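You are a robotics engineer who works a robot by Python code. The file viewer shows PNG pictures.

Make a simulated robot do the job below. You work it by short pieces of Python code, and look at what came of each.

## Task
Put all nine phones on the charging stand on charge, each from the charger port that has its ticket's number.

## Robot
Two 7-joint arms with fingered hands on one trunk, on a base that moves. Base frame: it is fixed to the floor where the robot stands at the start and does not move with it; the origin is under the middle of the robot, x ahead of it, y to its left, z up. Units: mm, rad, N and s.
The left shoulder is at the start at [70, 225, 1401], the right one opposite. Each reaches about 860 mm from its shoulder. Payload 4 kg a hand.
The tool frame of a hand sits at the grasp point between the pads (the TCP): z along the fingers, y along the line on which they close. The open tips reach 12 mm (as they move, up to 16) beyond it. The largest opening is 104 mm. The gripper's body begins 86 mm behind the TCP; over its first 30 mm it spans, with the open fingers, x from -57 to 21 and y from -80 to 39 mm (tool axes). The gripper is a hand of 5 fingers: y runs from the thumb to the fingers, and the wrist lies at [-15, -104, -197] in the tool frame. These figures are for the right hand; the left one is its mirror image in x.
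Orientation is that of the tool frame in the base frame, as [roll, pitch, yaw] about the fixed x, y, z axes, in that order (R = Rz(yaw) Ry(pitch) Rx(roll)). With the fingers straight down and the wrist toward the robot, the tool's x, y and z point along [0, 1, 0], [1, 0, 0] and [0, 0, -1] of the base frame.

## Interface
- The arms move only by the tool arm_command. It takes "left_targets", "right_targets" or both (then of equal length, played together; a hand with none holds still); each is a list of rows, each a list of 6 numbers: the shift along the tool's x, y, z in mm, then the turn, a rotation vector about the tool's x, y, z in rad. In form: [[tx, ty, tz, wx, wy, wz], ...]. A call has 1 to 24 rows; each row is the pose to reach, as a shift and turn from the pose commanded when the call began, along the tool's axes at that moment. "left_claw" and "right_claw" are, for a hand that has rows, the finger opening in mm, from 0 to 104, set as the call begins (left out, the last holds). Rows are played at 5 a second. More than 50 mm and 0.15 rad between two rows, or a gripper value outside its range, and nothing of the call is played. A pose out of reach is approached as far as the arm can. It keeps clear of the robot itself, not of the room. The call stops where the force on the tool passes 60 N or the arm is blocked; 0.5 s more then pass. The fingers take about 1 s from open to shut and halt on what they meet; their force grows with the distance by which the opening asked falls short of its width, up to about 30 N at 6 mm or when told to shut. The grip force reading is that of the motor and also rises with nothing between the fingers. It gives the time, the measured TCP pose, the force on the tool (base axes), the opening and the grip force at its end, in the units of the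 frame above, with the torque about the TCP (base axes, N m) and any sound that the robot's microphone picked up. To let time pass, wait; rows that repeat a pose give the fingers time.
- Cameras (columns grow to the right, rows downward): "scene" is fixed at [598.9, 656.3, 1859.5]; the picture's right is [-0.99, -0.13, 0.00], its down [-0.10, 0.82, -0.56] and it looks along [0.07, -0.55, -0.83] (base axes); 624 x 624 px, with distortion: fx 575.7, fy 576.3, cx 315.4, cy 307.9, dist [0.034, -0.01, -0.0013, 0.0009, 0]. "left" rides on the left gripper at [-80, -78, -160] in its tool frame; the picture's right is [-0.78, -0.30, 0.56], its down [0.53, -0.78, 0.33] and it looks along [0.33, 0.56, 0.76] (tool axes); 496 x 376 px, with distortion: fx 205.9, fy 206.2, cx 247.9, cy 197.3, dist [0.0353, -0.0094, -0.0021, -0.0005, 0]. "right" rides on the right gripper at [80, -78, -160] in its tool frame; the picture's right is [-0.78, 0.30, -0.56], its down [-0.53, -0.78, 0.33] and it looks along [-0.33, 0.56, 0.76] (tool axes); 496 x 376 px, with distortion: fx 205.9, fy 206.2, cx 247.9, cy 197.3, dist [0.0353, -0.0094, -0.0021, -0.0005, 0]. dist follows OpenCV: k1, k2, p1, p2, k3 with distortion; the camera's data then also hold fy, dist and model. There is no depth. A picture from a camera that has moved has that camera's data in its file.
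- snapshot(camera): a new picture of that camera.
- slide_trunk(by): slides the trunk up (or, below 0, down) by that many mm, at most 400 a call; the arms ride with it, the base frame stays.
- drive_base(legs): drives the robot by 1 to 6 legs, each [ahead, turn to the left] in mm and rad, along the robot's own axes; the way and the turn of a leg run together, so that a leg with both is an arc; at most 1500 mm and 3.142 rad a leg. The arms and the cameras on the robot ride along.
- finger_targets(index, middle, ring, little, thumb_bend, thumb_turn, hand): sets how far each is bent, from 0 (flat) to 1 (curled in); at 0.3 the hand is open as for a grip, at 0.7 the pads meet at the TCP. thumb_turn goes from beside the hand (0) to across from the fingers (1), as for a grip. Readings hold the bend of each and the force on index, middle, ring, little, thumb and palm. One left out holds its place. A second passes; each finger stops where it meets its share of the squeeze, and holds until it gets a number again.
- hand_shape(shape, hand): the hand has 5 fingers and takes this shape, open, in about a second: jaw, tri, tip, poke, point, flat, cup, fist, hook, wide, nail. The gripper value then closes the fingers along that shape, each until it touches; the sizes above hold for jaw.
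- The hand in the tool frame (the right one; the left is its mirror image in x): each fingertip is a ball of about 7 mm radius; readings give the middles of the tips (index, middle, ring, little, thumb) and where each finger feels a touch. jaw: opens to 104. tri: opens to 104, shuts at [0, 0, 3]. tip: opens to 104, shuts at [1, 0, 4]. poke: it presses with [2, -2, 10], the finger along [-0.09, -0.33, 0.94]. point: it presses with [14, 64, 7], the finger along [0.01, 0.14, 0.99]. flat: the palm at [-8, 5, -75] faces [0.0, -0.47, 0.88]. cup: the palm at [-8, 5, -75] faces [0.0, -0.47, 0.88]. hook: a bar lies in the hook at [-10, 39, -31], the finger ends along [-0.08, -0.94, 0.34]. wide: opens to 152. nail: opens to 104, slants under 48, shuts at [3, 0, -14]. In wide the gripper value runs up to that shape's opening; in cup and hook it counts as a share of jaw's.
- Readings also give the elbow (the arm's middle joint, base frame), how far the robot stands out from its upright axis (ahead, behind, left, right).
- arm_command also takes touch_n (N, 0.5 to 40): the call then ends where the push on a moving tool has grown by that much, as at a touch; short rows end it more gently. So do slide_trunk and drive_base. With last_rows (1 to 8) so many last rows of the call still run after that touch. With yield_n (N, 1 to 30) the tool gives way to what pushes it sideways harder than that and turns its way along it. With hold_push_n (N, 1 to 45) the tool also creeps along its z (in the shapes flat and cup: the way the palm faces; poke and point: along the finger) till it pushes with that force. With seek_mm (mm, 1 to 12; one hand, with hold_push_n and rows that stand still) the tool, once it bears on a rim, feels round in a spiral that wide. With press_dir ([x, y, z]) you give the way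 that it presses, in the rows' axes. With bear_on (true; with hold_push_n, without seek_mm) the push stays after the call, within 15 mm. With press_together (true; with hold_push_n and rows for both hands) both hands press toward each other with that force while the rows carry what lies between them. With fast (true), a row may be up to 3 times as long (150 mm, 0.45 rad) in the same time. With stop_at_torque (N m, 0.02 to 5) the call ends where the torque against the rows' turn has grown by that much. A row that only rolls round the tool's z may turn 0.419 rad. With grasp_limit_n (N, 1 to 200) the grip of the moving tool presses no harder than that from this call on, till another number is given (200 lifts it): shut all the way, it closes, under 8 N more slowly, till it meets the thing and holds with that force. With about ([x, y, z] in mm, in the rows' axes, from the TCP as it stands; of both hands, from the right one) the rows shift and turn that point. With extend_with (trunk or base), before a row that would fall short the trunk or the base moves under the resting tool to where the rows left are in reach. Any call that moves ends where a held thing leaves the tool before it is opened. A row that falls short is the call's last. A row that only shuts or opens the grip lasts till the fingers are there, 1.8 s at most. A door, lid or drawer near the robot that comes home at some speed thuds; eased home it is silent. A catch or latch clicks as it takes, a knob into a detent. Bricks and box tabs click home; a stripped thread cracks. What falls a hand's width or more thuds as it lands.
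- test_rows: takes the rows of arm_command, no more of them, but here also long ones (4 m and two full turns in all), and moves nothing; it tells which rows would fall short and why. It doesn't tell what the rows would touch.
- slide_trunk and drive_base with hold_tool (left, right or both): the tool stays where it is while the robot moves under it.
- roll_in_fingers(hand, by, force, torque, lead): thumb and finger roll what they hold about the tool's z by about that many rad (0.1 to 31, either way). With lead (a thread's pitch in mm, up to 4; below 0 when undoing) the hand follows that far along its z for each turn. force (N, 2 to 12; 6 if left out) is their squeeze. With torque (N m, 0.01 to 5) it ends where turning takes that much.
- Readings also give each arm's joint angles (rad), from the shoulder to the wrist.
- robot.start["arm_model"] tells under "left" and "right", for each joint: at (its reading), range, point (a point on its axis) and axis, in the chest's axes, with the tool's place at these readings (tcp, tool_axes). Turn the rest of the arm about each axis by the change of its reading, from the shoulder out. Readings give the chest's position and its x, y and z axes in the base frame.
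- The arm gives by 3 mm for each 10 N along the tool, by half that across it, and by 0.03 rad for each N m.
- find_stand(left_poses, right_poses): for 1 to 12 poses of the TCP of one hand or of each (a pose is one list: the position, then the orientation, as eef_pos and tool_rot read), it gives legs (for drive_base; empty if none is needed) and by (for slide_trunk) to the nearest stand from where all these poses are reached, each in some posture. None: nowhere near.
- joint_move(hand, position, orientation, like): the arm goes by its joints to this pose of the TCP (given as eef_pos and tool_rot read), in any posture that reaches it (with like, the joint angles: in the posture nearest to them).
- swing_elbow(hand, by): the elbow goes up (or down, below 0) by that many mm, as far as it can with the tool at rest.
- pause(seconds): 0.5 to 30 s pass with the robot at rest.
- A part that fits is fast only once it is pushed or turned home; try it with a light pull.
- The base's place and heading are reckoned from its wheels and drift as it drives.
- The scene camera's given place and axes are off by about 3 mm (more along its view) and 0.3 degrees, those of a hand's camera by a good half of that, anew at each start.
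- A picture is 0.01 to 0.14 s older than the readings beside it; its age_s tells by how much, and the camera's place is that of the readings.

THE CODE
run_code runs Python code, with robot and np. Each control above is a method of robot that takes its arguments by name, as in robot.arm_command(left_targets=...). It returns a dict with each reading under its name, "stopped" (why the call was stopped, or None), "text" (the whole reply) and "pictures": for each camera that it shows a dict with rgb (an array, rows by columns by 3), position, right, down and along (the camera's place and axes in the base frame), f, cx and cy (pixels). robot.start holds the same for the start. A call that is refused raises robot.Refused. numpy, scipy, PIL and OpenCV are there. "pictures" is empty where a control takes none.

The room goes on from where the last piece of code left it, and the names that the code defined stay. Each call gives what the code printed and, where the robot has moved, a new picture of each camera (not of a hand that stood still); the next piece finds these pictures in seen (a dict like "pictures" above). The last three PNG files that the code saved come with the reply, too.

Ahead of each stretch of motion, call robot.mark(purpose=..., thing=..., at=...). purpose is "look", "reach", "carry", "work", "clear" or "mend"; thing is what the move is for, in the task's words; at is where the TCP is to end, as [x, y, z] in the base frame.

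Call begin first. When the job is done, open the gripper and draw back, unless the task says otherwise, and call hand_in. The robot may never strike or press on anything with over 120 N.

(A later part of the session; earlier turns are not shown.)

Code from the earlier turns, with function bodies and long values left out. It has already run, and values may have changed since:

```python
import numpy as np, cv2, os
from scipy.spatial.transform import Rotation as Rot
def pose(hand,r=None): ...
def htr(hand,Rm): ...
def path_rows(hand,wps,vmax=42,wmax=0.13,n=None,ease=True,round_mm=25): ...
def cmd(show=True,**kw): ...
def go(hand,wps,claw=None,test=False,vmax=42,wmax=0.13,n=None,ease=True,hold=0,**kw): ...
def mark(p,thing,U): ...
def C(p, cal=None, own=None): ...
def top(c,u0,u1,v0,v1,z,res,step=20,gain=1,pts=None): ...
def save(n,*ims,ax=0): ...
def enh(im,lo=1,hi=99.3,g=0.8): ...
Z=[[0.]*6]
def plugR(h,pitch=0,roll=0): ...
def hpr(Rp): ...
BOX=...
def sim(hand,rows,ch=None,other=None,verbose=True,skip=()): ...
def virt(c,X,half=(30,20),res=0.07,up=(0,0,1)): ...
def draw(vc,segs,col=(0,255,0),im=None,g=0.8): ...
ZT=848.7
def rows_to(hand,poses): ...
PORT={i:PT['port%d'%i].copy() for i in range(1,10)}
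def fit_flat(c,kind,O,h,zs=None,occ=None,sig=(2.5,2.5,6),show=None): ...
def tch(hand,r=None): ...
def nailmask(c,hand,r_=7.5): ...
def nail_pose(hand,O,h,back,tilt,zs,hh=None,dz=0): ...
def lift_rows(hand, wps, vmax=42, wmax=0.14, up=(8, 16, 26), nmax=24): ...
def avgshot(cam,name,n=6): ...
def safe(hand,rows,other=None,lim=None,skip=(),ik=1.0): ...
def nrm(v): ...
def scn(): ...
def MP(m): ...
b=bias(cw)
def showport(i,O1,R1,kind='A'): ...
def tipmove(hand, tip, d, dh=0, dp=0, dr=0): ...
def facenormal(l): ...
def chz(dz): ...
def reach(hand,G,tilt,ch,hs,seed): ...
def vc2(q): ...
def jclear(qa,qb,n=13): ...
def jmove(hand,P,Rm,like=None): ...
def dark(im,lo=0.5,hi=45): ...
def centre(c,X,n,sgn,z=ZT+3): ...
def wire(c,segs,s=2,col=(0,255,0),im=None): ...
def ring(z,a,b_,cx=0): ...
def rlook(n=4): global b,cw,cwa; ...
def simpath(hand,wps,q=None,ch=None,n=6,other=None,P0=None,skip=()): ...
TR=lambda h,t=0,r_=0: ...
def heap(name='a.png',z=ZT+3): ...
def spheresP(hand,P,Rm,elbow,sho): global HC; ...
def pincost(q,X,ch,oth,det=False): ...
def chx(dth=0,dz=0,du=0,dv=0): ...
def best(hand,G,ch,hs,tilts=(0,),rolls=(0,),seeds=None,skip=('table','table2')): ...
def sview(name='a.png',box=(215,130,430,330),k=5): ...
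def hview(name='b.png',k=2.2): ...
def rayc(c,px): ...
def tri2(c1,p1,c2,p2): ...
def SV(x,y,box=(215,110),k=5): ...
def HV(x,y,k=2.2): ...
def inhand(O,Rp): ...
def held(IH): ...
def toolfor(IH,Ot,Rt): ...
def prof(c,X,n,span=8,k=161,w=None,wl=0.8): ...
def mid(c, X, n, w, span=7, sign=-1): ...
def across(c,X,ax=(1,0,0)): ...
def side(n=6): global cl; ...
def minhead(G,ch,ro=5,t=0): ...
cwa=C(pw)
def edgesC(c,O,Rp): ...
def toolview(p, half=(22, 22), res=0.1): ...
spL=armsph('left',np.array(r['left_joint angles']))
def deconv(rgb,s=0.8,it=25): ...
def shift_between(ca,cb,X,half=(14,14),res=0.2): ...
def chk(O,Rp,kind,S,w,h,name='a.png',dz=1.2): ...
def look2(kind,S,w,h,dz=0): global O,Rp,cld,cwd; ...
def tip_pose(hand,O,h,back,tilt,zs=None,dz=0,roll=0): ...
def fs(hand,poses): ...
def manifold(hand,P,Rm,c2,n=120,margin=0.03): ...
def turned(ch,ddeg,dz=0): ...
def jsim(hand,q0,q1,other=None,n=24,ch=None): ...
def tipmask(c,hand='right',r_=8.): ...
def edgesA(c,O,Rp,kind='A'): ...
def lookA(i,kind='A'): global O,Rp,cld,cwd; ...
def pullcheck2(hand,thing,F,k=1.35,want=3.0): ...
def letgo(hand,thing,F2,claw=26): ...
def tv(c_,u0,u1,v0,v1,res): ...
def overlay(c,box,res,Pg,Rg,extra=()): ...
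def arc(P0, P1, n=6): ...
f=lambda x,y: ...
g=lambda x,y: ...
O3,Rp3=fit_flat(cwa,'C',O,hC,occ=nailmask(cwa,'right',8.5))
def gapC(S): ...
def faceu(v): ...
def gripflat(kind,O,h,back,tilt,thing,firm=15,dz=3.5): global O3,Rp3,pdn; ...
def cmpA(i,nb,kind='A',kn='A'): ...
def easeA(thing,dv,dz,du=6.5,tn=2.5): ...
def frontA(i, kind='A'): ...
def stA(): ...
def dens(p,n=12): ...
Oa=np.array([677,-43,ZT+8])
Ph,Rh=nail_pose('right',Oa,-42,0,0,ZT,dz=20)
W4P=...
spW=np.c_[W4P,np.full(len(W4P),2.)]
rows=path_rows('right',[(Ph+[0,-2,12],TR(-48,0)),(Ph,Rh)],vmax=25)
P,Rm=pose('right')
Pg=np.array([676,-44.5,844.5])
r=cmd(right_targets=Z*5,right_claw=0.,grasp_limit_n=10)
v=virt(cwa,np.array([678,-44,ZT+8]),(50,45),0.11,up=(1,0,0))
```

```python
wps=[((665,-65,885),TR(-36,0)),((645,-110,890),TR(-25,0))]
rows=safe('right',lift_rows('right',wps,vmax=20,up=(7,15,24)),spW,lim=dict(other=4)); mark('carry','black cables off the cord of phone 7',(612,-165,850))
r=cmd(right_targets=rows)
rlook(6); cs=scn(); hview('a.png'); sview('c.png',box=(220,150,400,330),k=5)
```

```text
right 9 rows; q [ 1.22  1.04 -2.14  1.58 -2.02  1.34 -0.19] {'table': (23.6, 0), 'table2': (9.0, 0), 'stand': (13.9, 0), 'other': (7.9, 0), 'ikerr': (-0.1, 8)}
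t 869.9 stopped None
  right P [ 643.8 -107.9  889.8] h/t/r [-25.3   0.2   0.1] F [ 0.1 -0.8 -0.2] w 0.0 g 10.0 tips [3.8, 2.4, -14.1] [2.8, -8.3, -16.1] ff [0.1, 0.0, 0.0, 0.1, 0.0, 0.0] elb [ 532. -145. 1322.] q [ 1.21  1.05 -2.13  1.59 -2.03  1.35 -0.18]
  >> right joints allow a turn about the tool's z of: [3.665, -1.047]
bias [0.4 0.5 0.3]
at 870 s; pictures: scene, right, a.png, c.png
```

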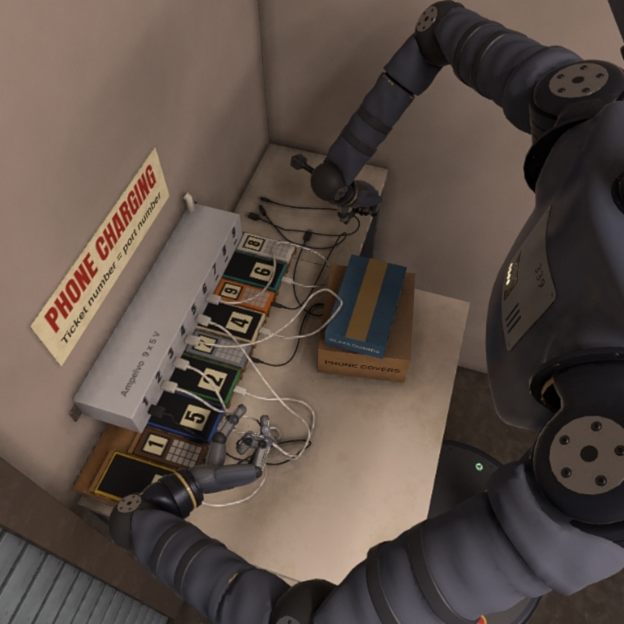

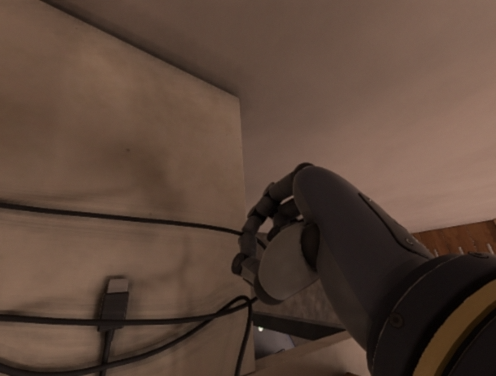

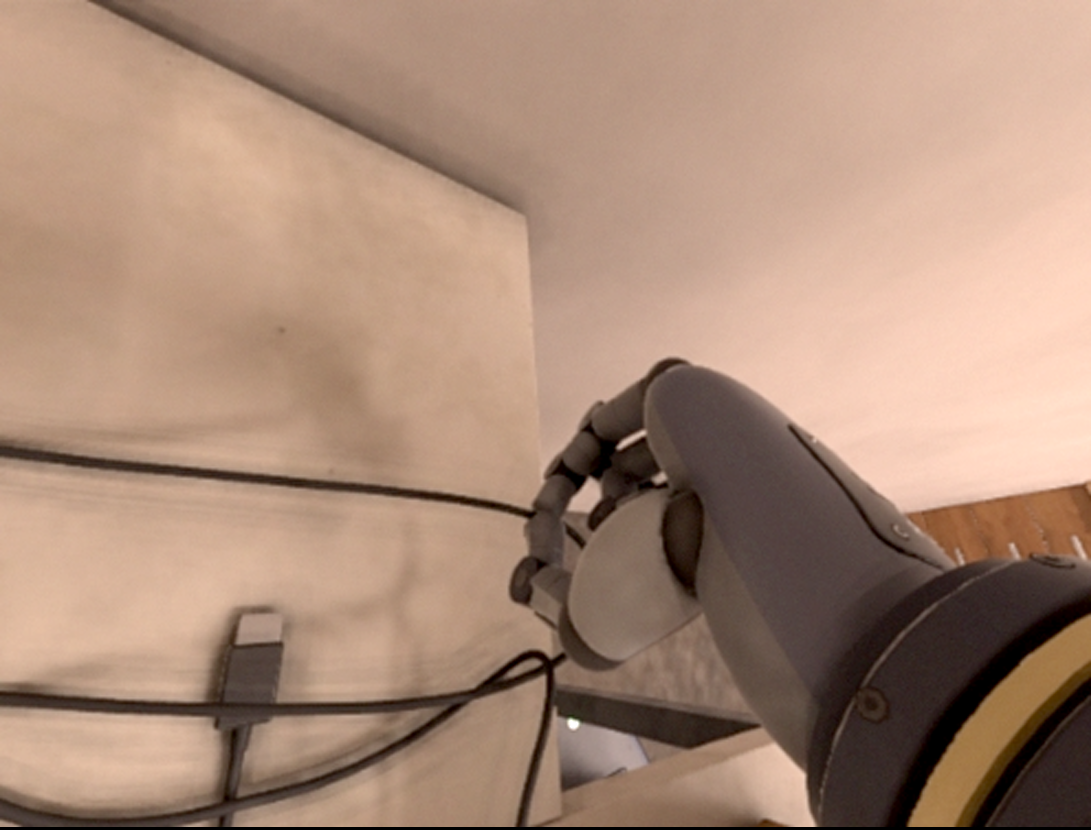

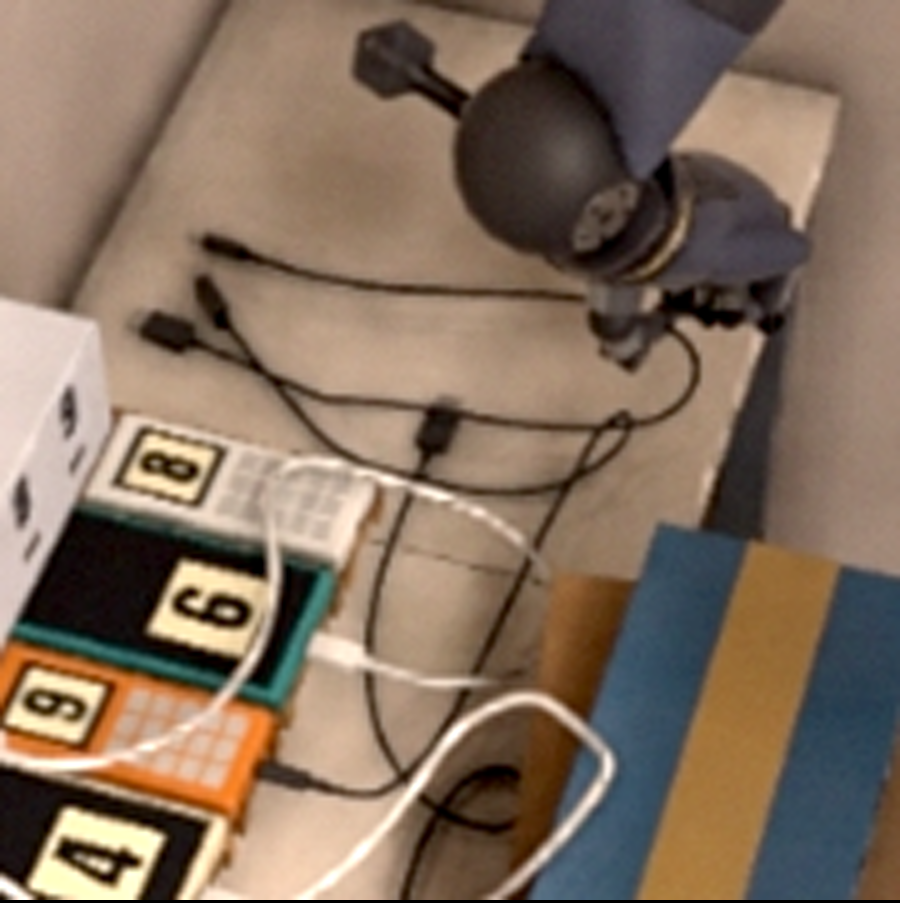

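```python
wps=[((632,-160,895),TR(-12,0)),((622,-205,892),TR(0,0))]
rows=safe('right',path_rows('right',wps,vmax=20),spL,lim=dict(wallR=25)); mark('carry','black cables off the cord of phone 7',wps[-1][0])
r=cmd(right_targets=rows,touch_n=4)
rlook(6); cs=scn(); hview('a.png'); sview('c.png',box=(220,140,400,330),k=5)
```

```text
right 7 rows; q [ 1.23  1.29 -2.26  1.65 -2.41  1.1  -0.5 ] {'ikerr': (-0.3, 0)}
t 874.4 stopped None
  right P [ 621.6 -205.3  892.5] h/t/r [ 0.1 -0.2  0.1] F [-0.3  0.  -0.3] w 0.0 g 10.1 tips [3.8, 2.4, -14.1] [2.8, -8.3, -16.1] ff [0.0, 0.0, 0.1, 0.0, 0.1, 0.1] elb [ 464. -192. 1351.] q [ 1.15  1.3  -2.16  1.64 -2.42  1.1  -0.52]
  >> right joints allow a turn about the tool's z of: [4.363, -0.524]
bias [ 0.5 -0.4  0.4]
at 875 s; pictures: scene, right, a.png, c.png
```

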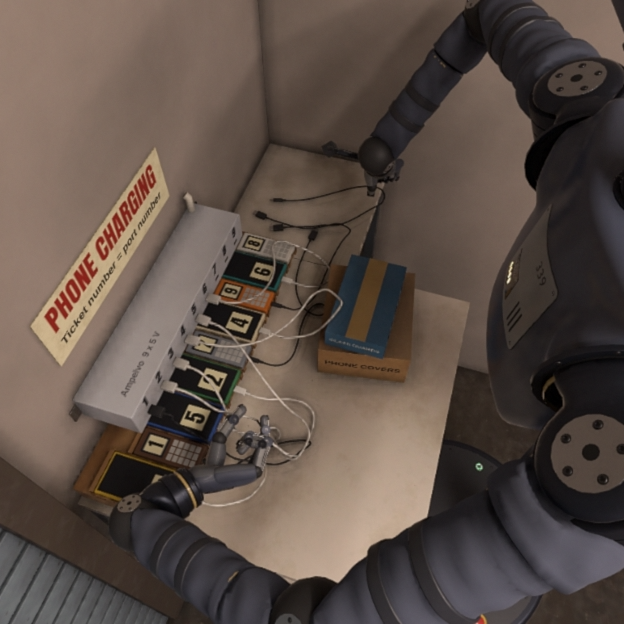

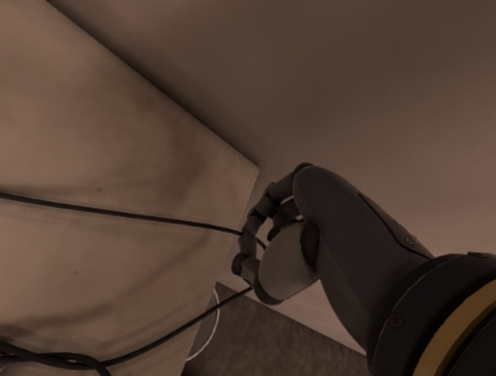

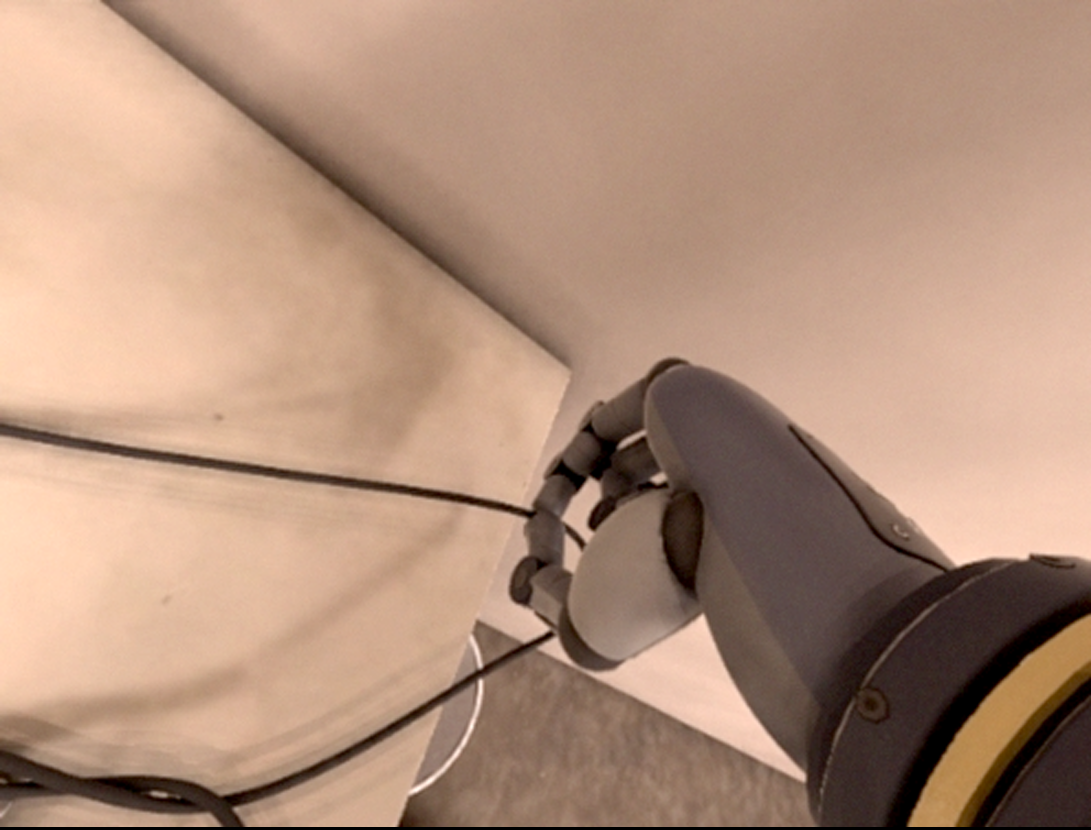

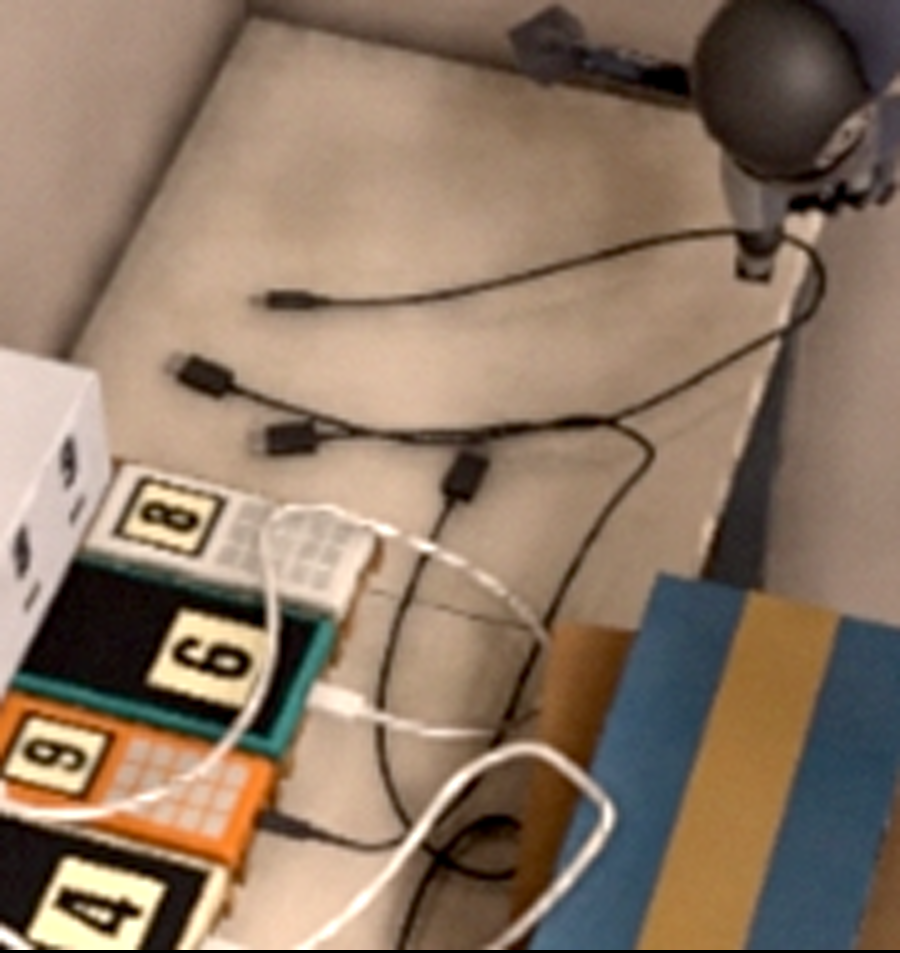

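```python
wps=[((612,-232,880),TR(6,0)),((600,-243,851),TR(8,0))]
rows=safe('right',path_rows('right',wps,vmax=16),spL,lim=dict(wallR=22)); mark('carry','black cables off the cord of phone 7',wps[-1][0])
r=cmd(right_targets=rows)
p=avgshot('scene','Sa',20); p['pre']=True; csa=C(p); csa['rgb']=deconv(csa['rgb'],0.6,12)
save('a.png',enh(top(csa,560,935,-270,60,ZT+3,0.33,step=20),g=0.7))
```

```text
right 6 rows; q [ 1.04  1.28 -2.22  1.51 -2.58  0.89 -0.49] {'table2': (8.2, 5), 'wallR': (36.1, 5), 'ikerr': (-0.2, 0)}
t 876.1 stopped None
  right P [ 599.8 -243.7  849.7] h/t/r [ 7.8 -0.  -0. ] F [0.1 0.2 0. ] w 0.0 g 10.1 tips [3.8, 2.4, -14.1] [2.8, -8.3, -16.1] ff [0.1, 0.0, 0.1, 0.0, 0.0, 0.0] elb [ 456. -191. 1330.] q [ 0.98  1.29 -2.15  1.51 -2.58  0.9  -0.51]
  >> right joints allow a turn about the tool's z of: [2.094, -0.175]
at 876 s; pictures: scene, right, a.png
```

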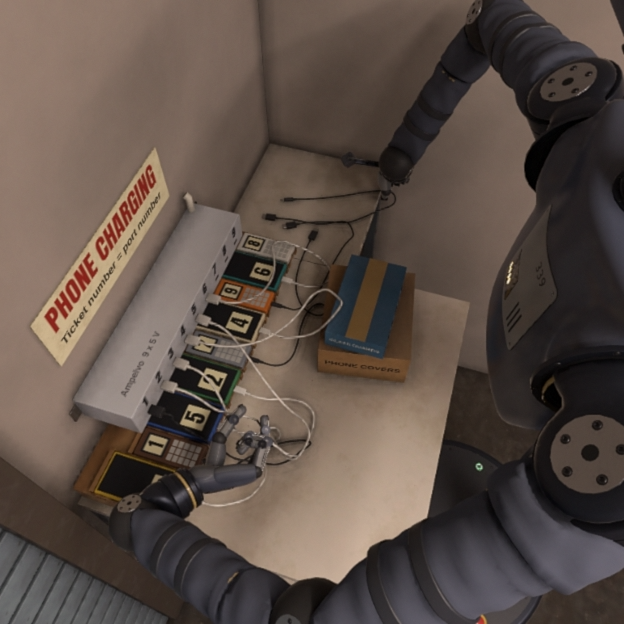

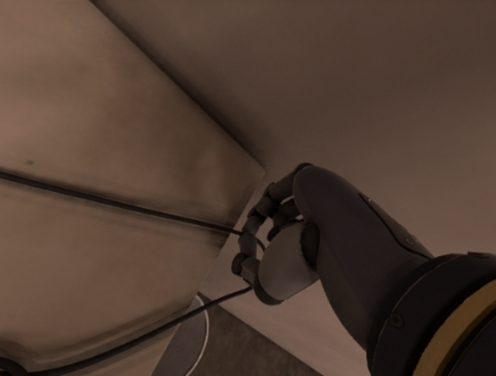

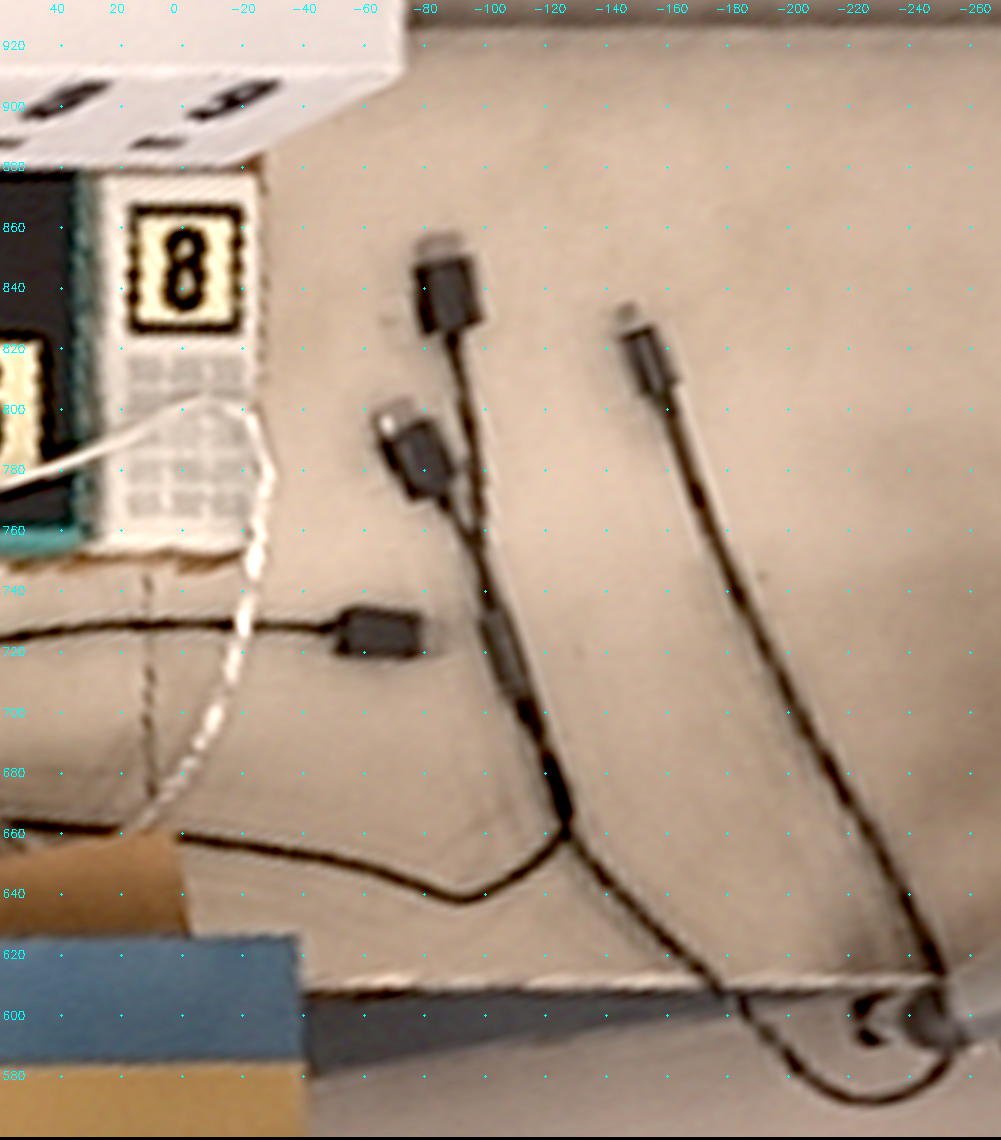

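```python
P,Rm=pose('right'); mark('clear','black cable for phone 8',P+[0,0,22])
r=cmd(right_targets=rows_to('right',[(P+[0,0,-3],Rm)]*3+[(P+[0,0,8],Rm),(P+[5,5,24],Rm)]),right_claw=24.,show=False)
O=np.array([726,-76,ZT+3.7]); Ph,Rh=nail_pose('right',O,-94,16.5,9,ZT,dz=18)
mark('reach','USB-A plug for port 7',Ph)
rows=safe('right',path_rows('right',[((660,-160,910),TR(-40,4)),(Ph+[-3,-8,22],TR(-88,9)),(Ph,Rh)],vmax=40),spW,lim=dict(other=3,wallR=22)); print(robot.test_rows(right_targets=rows)['text'][:60])
r=cmd(right_targets=rows)
rlook(10); O,Rp=fit_flat(cwa,'K',O,-94,occ=nailmask(cwa,'right',8.5)); hK=hpr(Rp)[0]
Pg,Rg=nail_pose('right',O,hK,16.5,9,ZT,dz=0); hview('a.png')
save('b.png',overlay(cwa,(670,810,-130,-10),0.15,Pg,Rg,[('K',O,Rp)]))
```

```text
right 16 rows; q [ 0.99  0.6  -1.71  0.6  -1.45  1.57  0.24] {'table': (42.5, 15), 'table2': (17.3, 15), 'stand': (11.9, 15), 'other': (14.4, 15), 'ikerr': (-0.2, 14)}
every row is in reach
right fingertips at the last pose, as 
t 881.5 stopped None
  right P [725.9 -59.2 860.8] h/t/r [-93.9   9.   -0.2] F [-0.3 -0.1  0.4] w 24.3 g 0.1 tips [2.4, 18.0, -14.4] [1.7, -20.7, -14.6] ff [0.0, 0.1, 0.0, 0.1, 0.1, 0.1] elb [ 586.  -27. 1243.] q [ 0.98  0.58 -1.69  0.56 -1.47  1.58  0.22]
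  >> right joints allow a turn about the tool's z of: [2.269, -2.618]
bias [ 0.  -1.1  0.8]
 fit [723.28 -74.83 852.4  -96.12  -0.02  -0.01] sd [0.09 0.08 0.02 0.3  0.05 0.05] rms 2.7
0 [705.8 -56.6 857.7] [684.  -53.5 862.7]
4 [744.4 -60.  857.8] [766.3 -61.6 862.7]
1 [729.3 -43.3 887.6]
2 [734.5 -25.9 893.8]
3 [738.  -13.9 898.7]
at 881 s; pictures: scene, right, a.png, b.png
```

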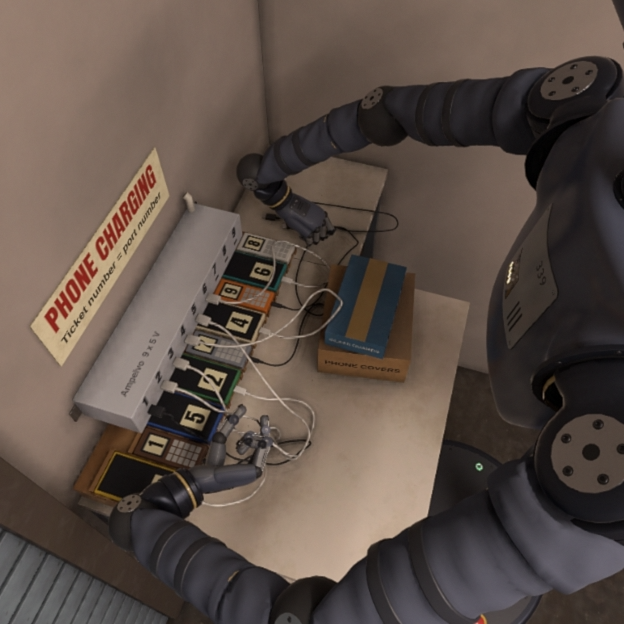

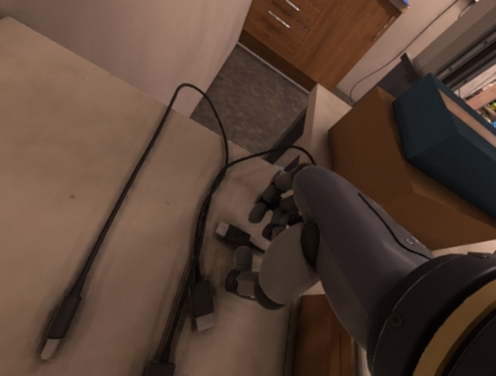

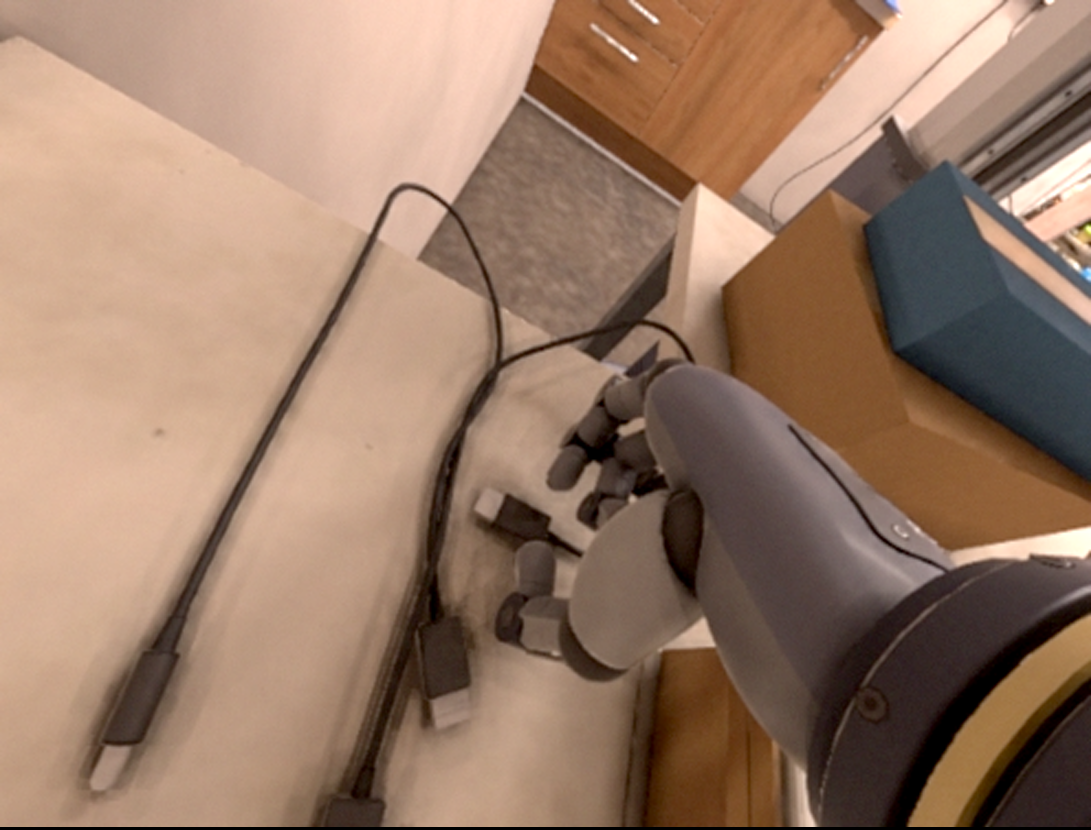

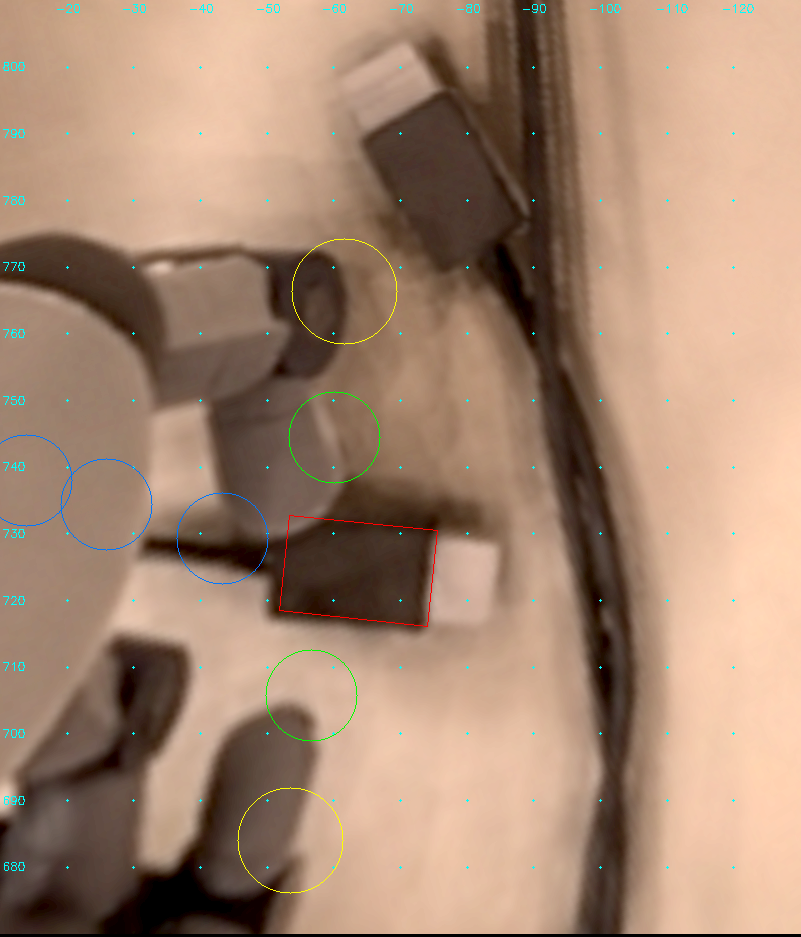

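```python
import inspect
rlook(4)
print(O,hK)
Of,Rf=fit_flat(cwa,'K',O,hK,occ=nailmask(cwa,'right',8.5)); print(Of.round(1),hpr(Rf).round(1))
Pg,Rg=nail_pose('right',O,plugR(hK),16.5,9)[:2] if False else (None,None)
save('a.png',enh(cwa['rgb'],g=0.8))
cs=scn(); save('b.png',enh(top(cs,560,930,-330,330,ZT+4,0.6,step=50),g=0.8))
print(pose('right')[0],htr('right',pose('right')[1]))
```

```text
bias [ 0.  -1.1  0.8]
[723.28 -74.83 852.4 ] -96.12226759891729
 fit [723.18 -74.85 852.4  -96.31  -0.02  -0.01] sd [0.09 0.08 0.02 0.31 0.05 0.05] rms 2.5
[723.2 -74.8 852.4] [-96.3  -0.    0. ]
[725.93 -59.25 860.8 ] [-93.86   9.    -0.2 ]
at 881 s; pictures: a.png, b.png
```

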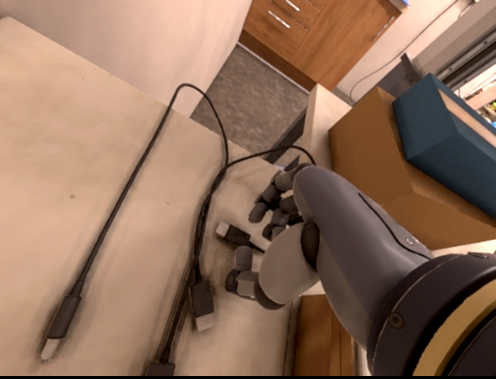

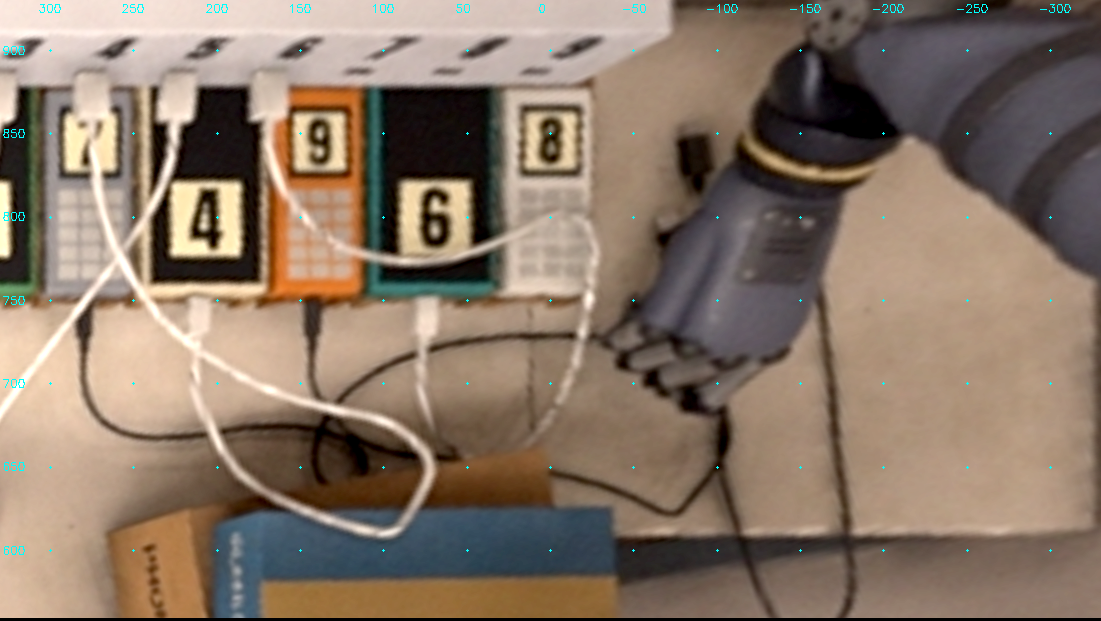

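```python
O=Of.copy(); hK=hpr(Rf)[0]
gripflat('K',O,hK,16.5,9,'USB-A plug for port 7',firm=16)
print(O3.round(1),hpr(Rp3).round(1)); IH=inhand(O3,Rp3); print(IH[0].round(1),Rot.from_matrix(IH[1]).as_euler('xyz',degrees=True).round(1))
```

```text
down [724.5 -58.9 843.9] Fz [0.02, -0.29, 0.87] ff [1.7, 0.1, 0.0, 0.0, 1.4, 0.0] touch {0: [1.2, 19.3, -7.6], 4: [-1.6, -21.7, -6.5]} z [np.float64(851.4), np.float64(850.2)]
 shut [724.7 -59.  843.5] w 12.8 ff [6.2, 0.0, 0.0, 0.1, 5.4, 0.0] tips [3.7, 13.4, -14.7] [3.4, -14.1, -16.1] touch {0: [0.9, 8.8, -10.2], 4: [1.8, -8.0, -13.5]}
 firm [725.7 -57.9 842.1] 10.9 [15.3, 0.0, 0.0, 0.0, 15.3, 0.0] {0: [6.1, 8.3, -10.2], 4: [6.1, -9.1, -10.9]} [8.0, 11.8, -14.1] [3.4, -14.1, -14.8]
bias [ 1.2  0.3 -0.4]
 fit [725.24 -76.61 852.4  -88.66   0.01  -0.  ] sd [0.1  0.07 0.02 0.63 0.05 0.05] rms 3.1
[725.2 -76.6 852.4] [-88.7  -0.    0. ]
[19.6 -2.8 -6.9] [-179.1   -9.    -7.8]
at 886 s; pictures: scene, right, b.png
```

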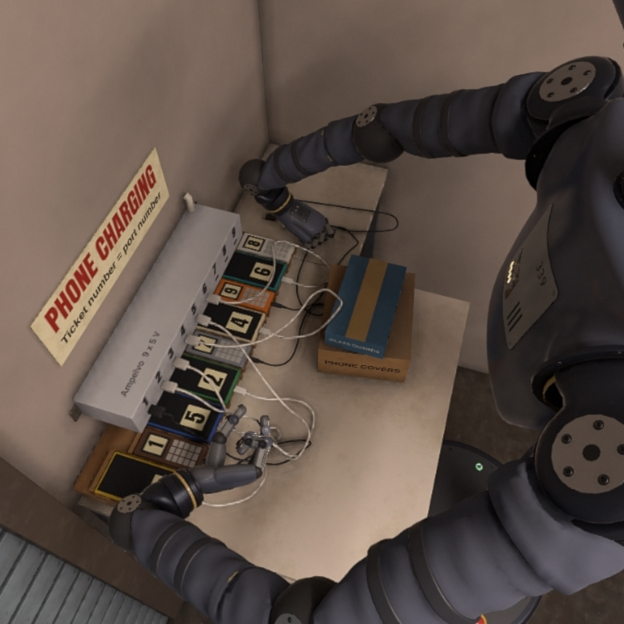

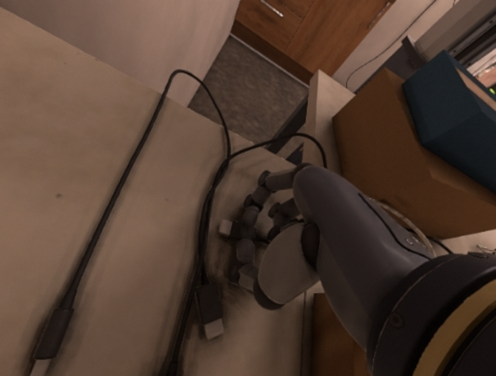

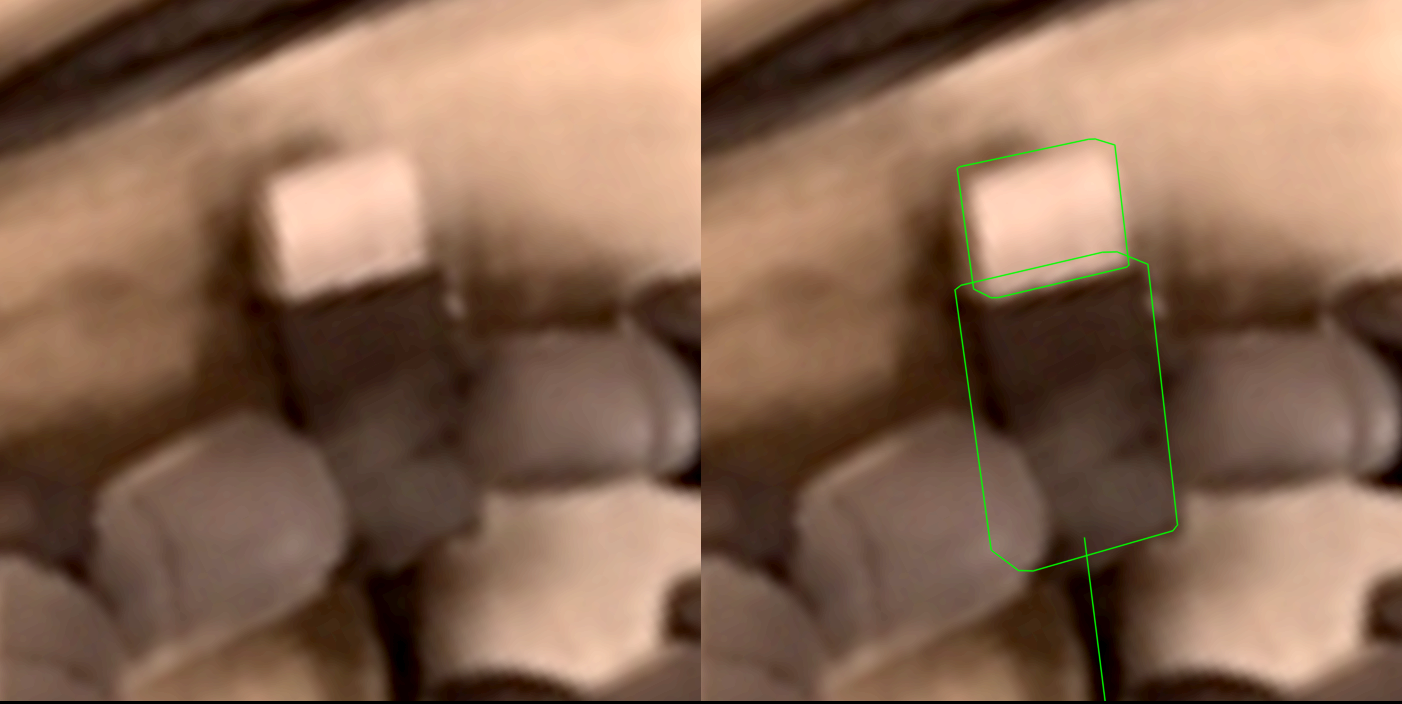

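```python
IH=inhand(O3+[0,0,1.0],Rp3)
Pt,Rt=toolfor(IH,PORT[7]+[-9.8-14,0.5,0],plugR(0)); print(Pt.round(1),htr('right',Rt).round(1))
wps=[((733,-52,925),TR(-84,9,0)),((752,-15,1000),TR(-58,9,0)),((768,100,1040),TR(-22,9,0)),(Pt+[-6,-22,26],Rt),(Pt,Rt)]
rows=lift_rows('right',wps,vmax=40,wmax=0.14); print(len(rows))
rows=safe('right',rows,spL,skip=('cordsD',))
print(robot.test_rows(right_targets=rows)['text'])
```

```text
[786.3 207.4 982.9] [-7.7  9.1  0.3]
17
right 17 rows; q [ 1.31  0.33 -1.9   1.35 -1.99  1.73 -0.11] {'table': (31.5, 0), 'table2': (6.1, 0), 'stand': (3.4, 0), 'charger': (20.8, 16), 'ikerr': (-0.2, 0)}
every row is in reach
right fingertips at the last pose, as now bent (base frame): [[811.0, 43.0, 997.0], [794.0, 62.0, 1038.0], [777.0, 70.0, 1043.0], [766.0, 75.0, 1047.0], [814.0, 68.0, 998.0]]
at 886 s; pictures: scene
```

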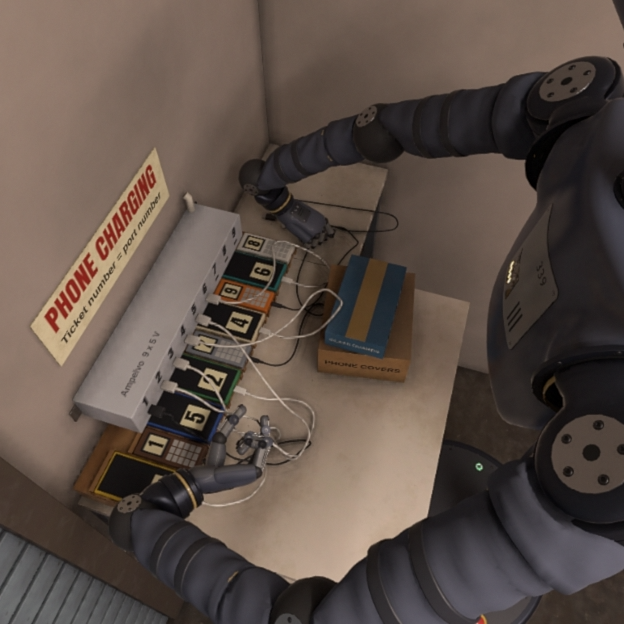

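```python
mark('carry','USB-A plug for port 7',Pt)
r=cmd(right_targets=rows); print(tch('right'))
lookA(7,'K')
cs=scn(); save('c.png',enh(top(cs,560,930,-330,330,ZT+4,0.6,step=50),g=0.8))
```

```text
t 890.2 stopped None
  right P [783.6 204.8 982.8] h/t/r [-7.8  9.   0.1] F [-0.2 -0.   0.1] w 10.3 g 7.5 tips [3.6, 11.7, -12.8] [3.4, -14.1, -14.8] ff [8.4, 0.0, 0.1, 0.0, 8.3, 0.0] elb [ 651.   60. 1321.] q [ 1.35  0.33 -1.95  1.37 -1.95  1.71 -0.09]
  >> right joints allow a turn about the tool's z of: [3.491, -1.745]
{0: [1.8, 6.9, -12.2], 4: [2.5, -9.3, -14.1]}
R393 own [-1.52 -0.37 -1.54 -0.    0.35  2.36] rms px 0.29
bias [-1.7 -0.8  0.4]
held [803.8  205.88 993.28] [-0.1 -0.1 -0.2] tip depth -13.7
at 890 s; pictures: scene, right, a.png, c.png
```

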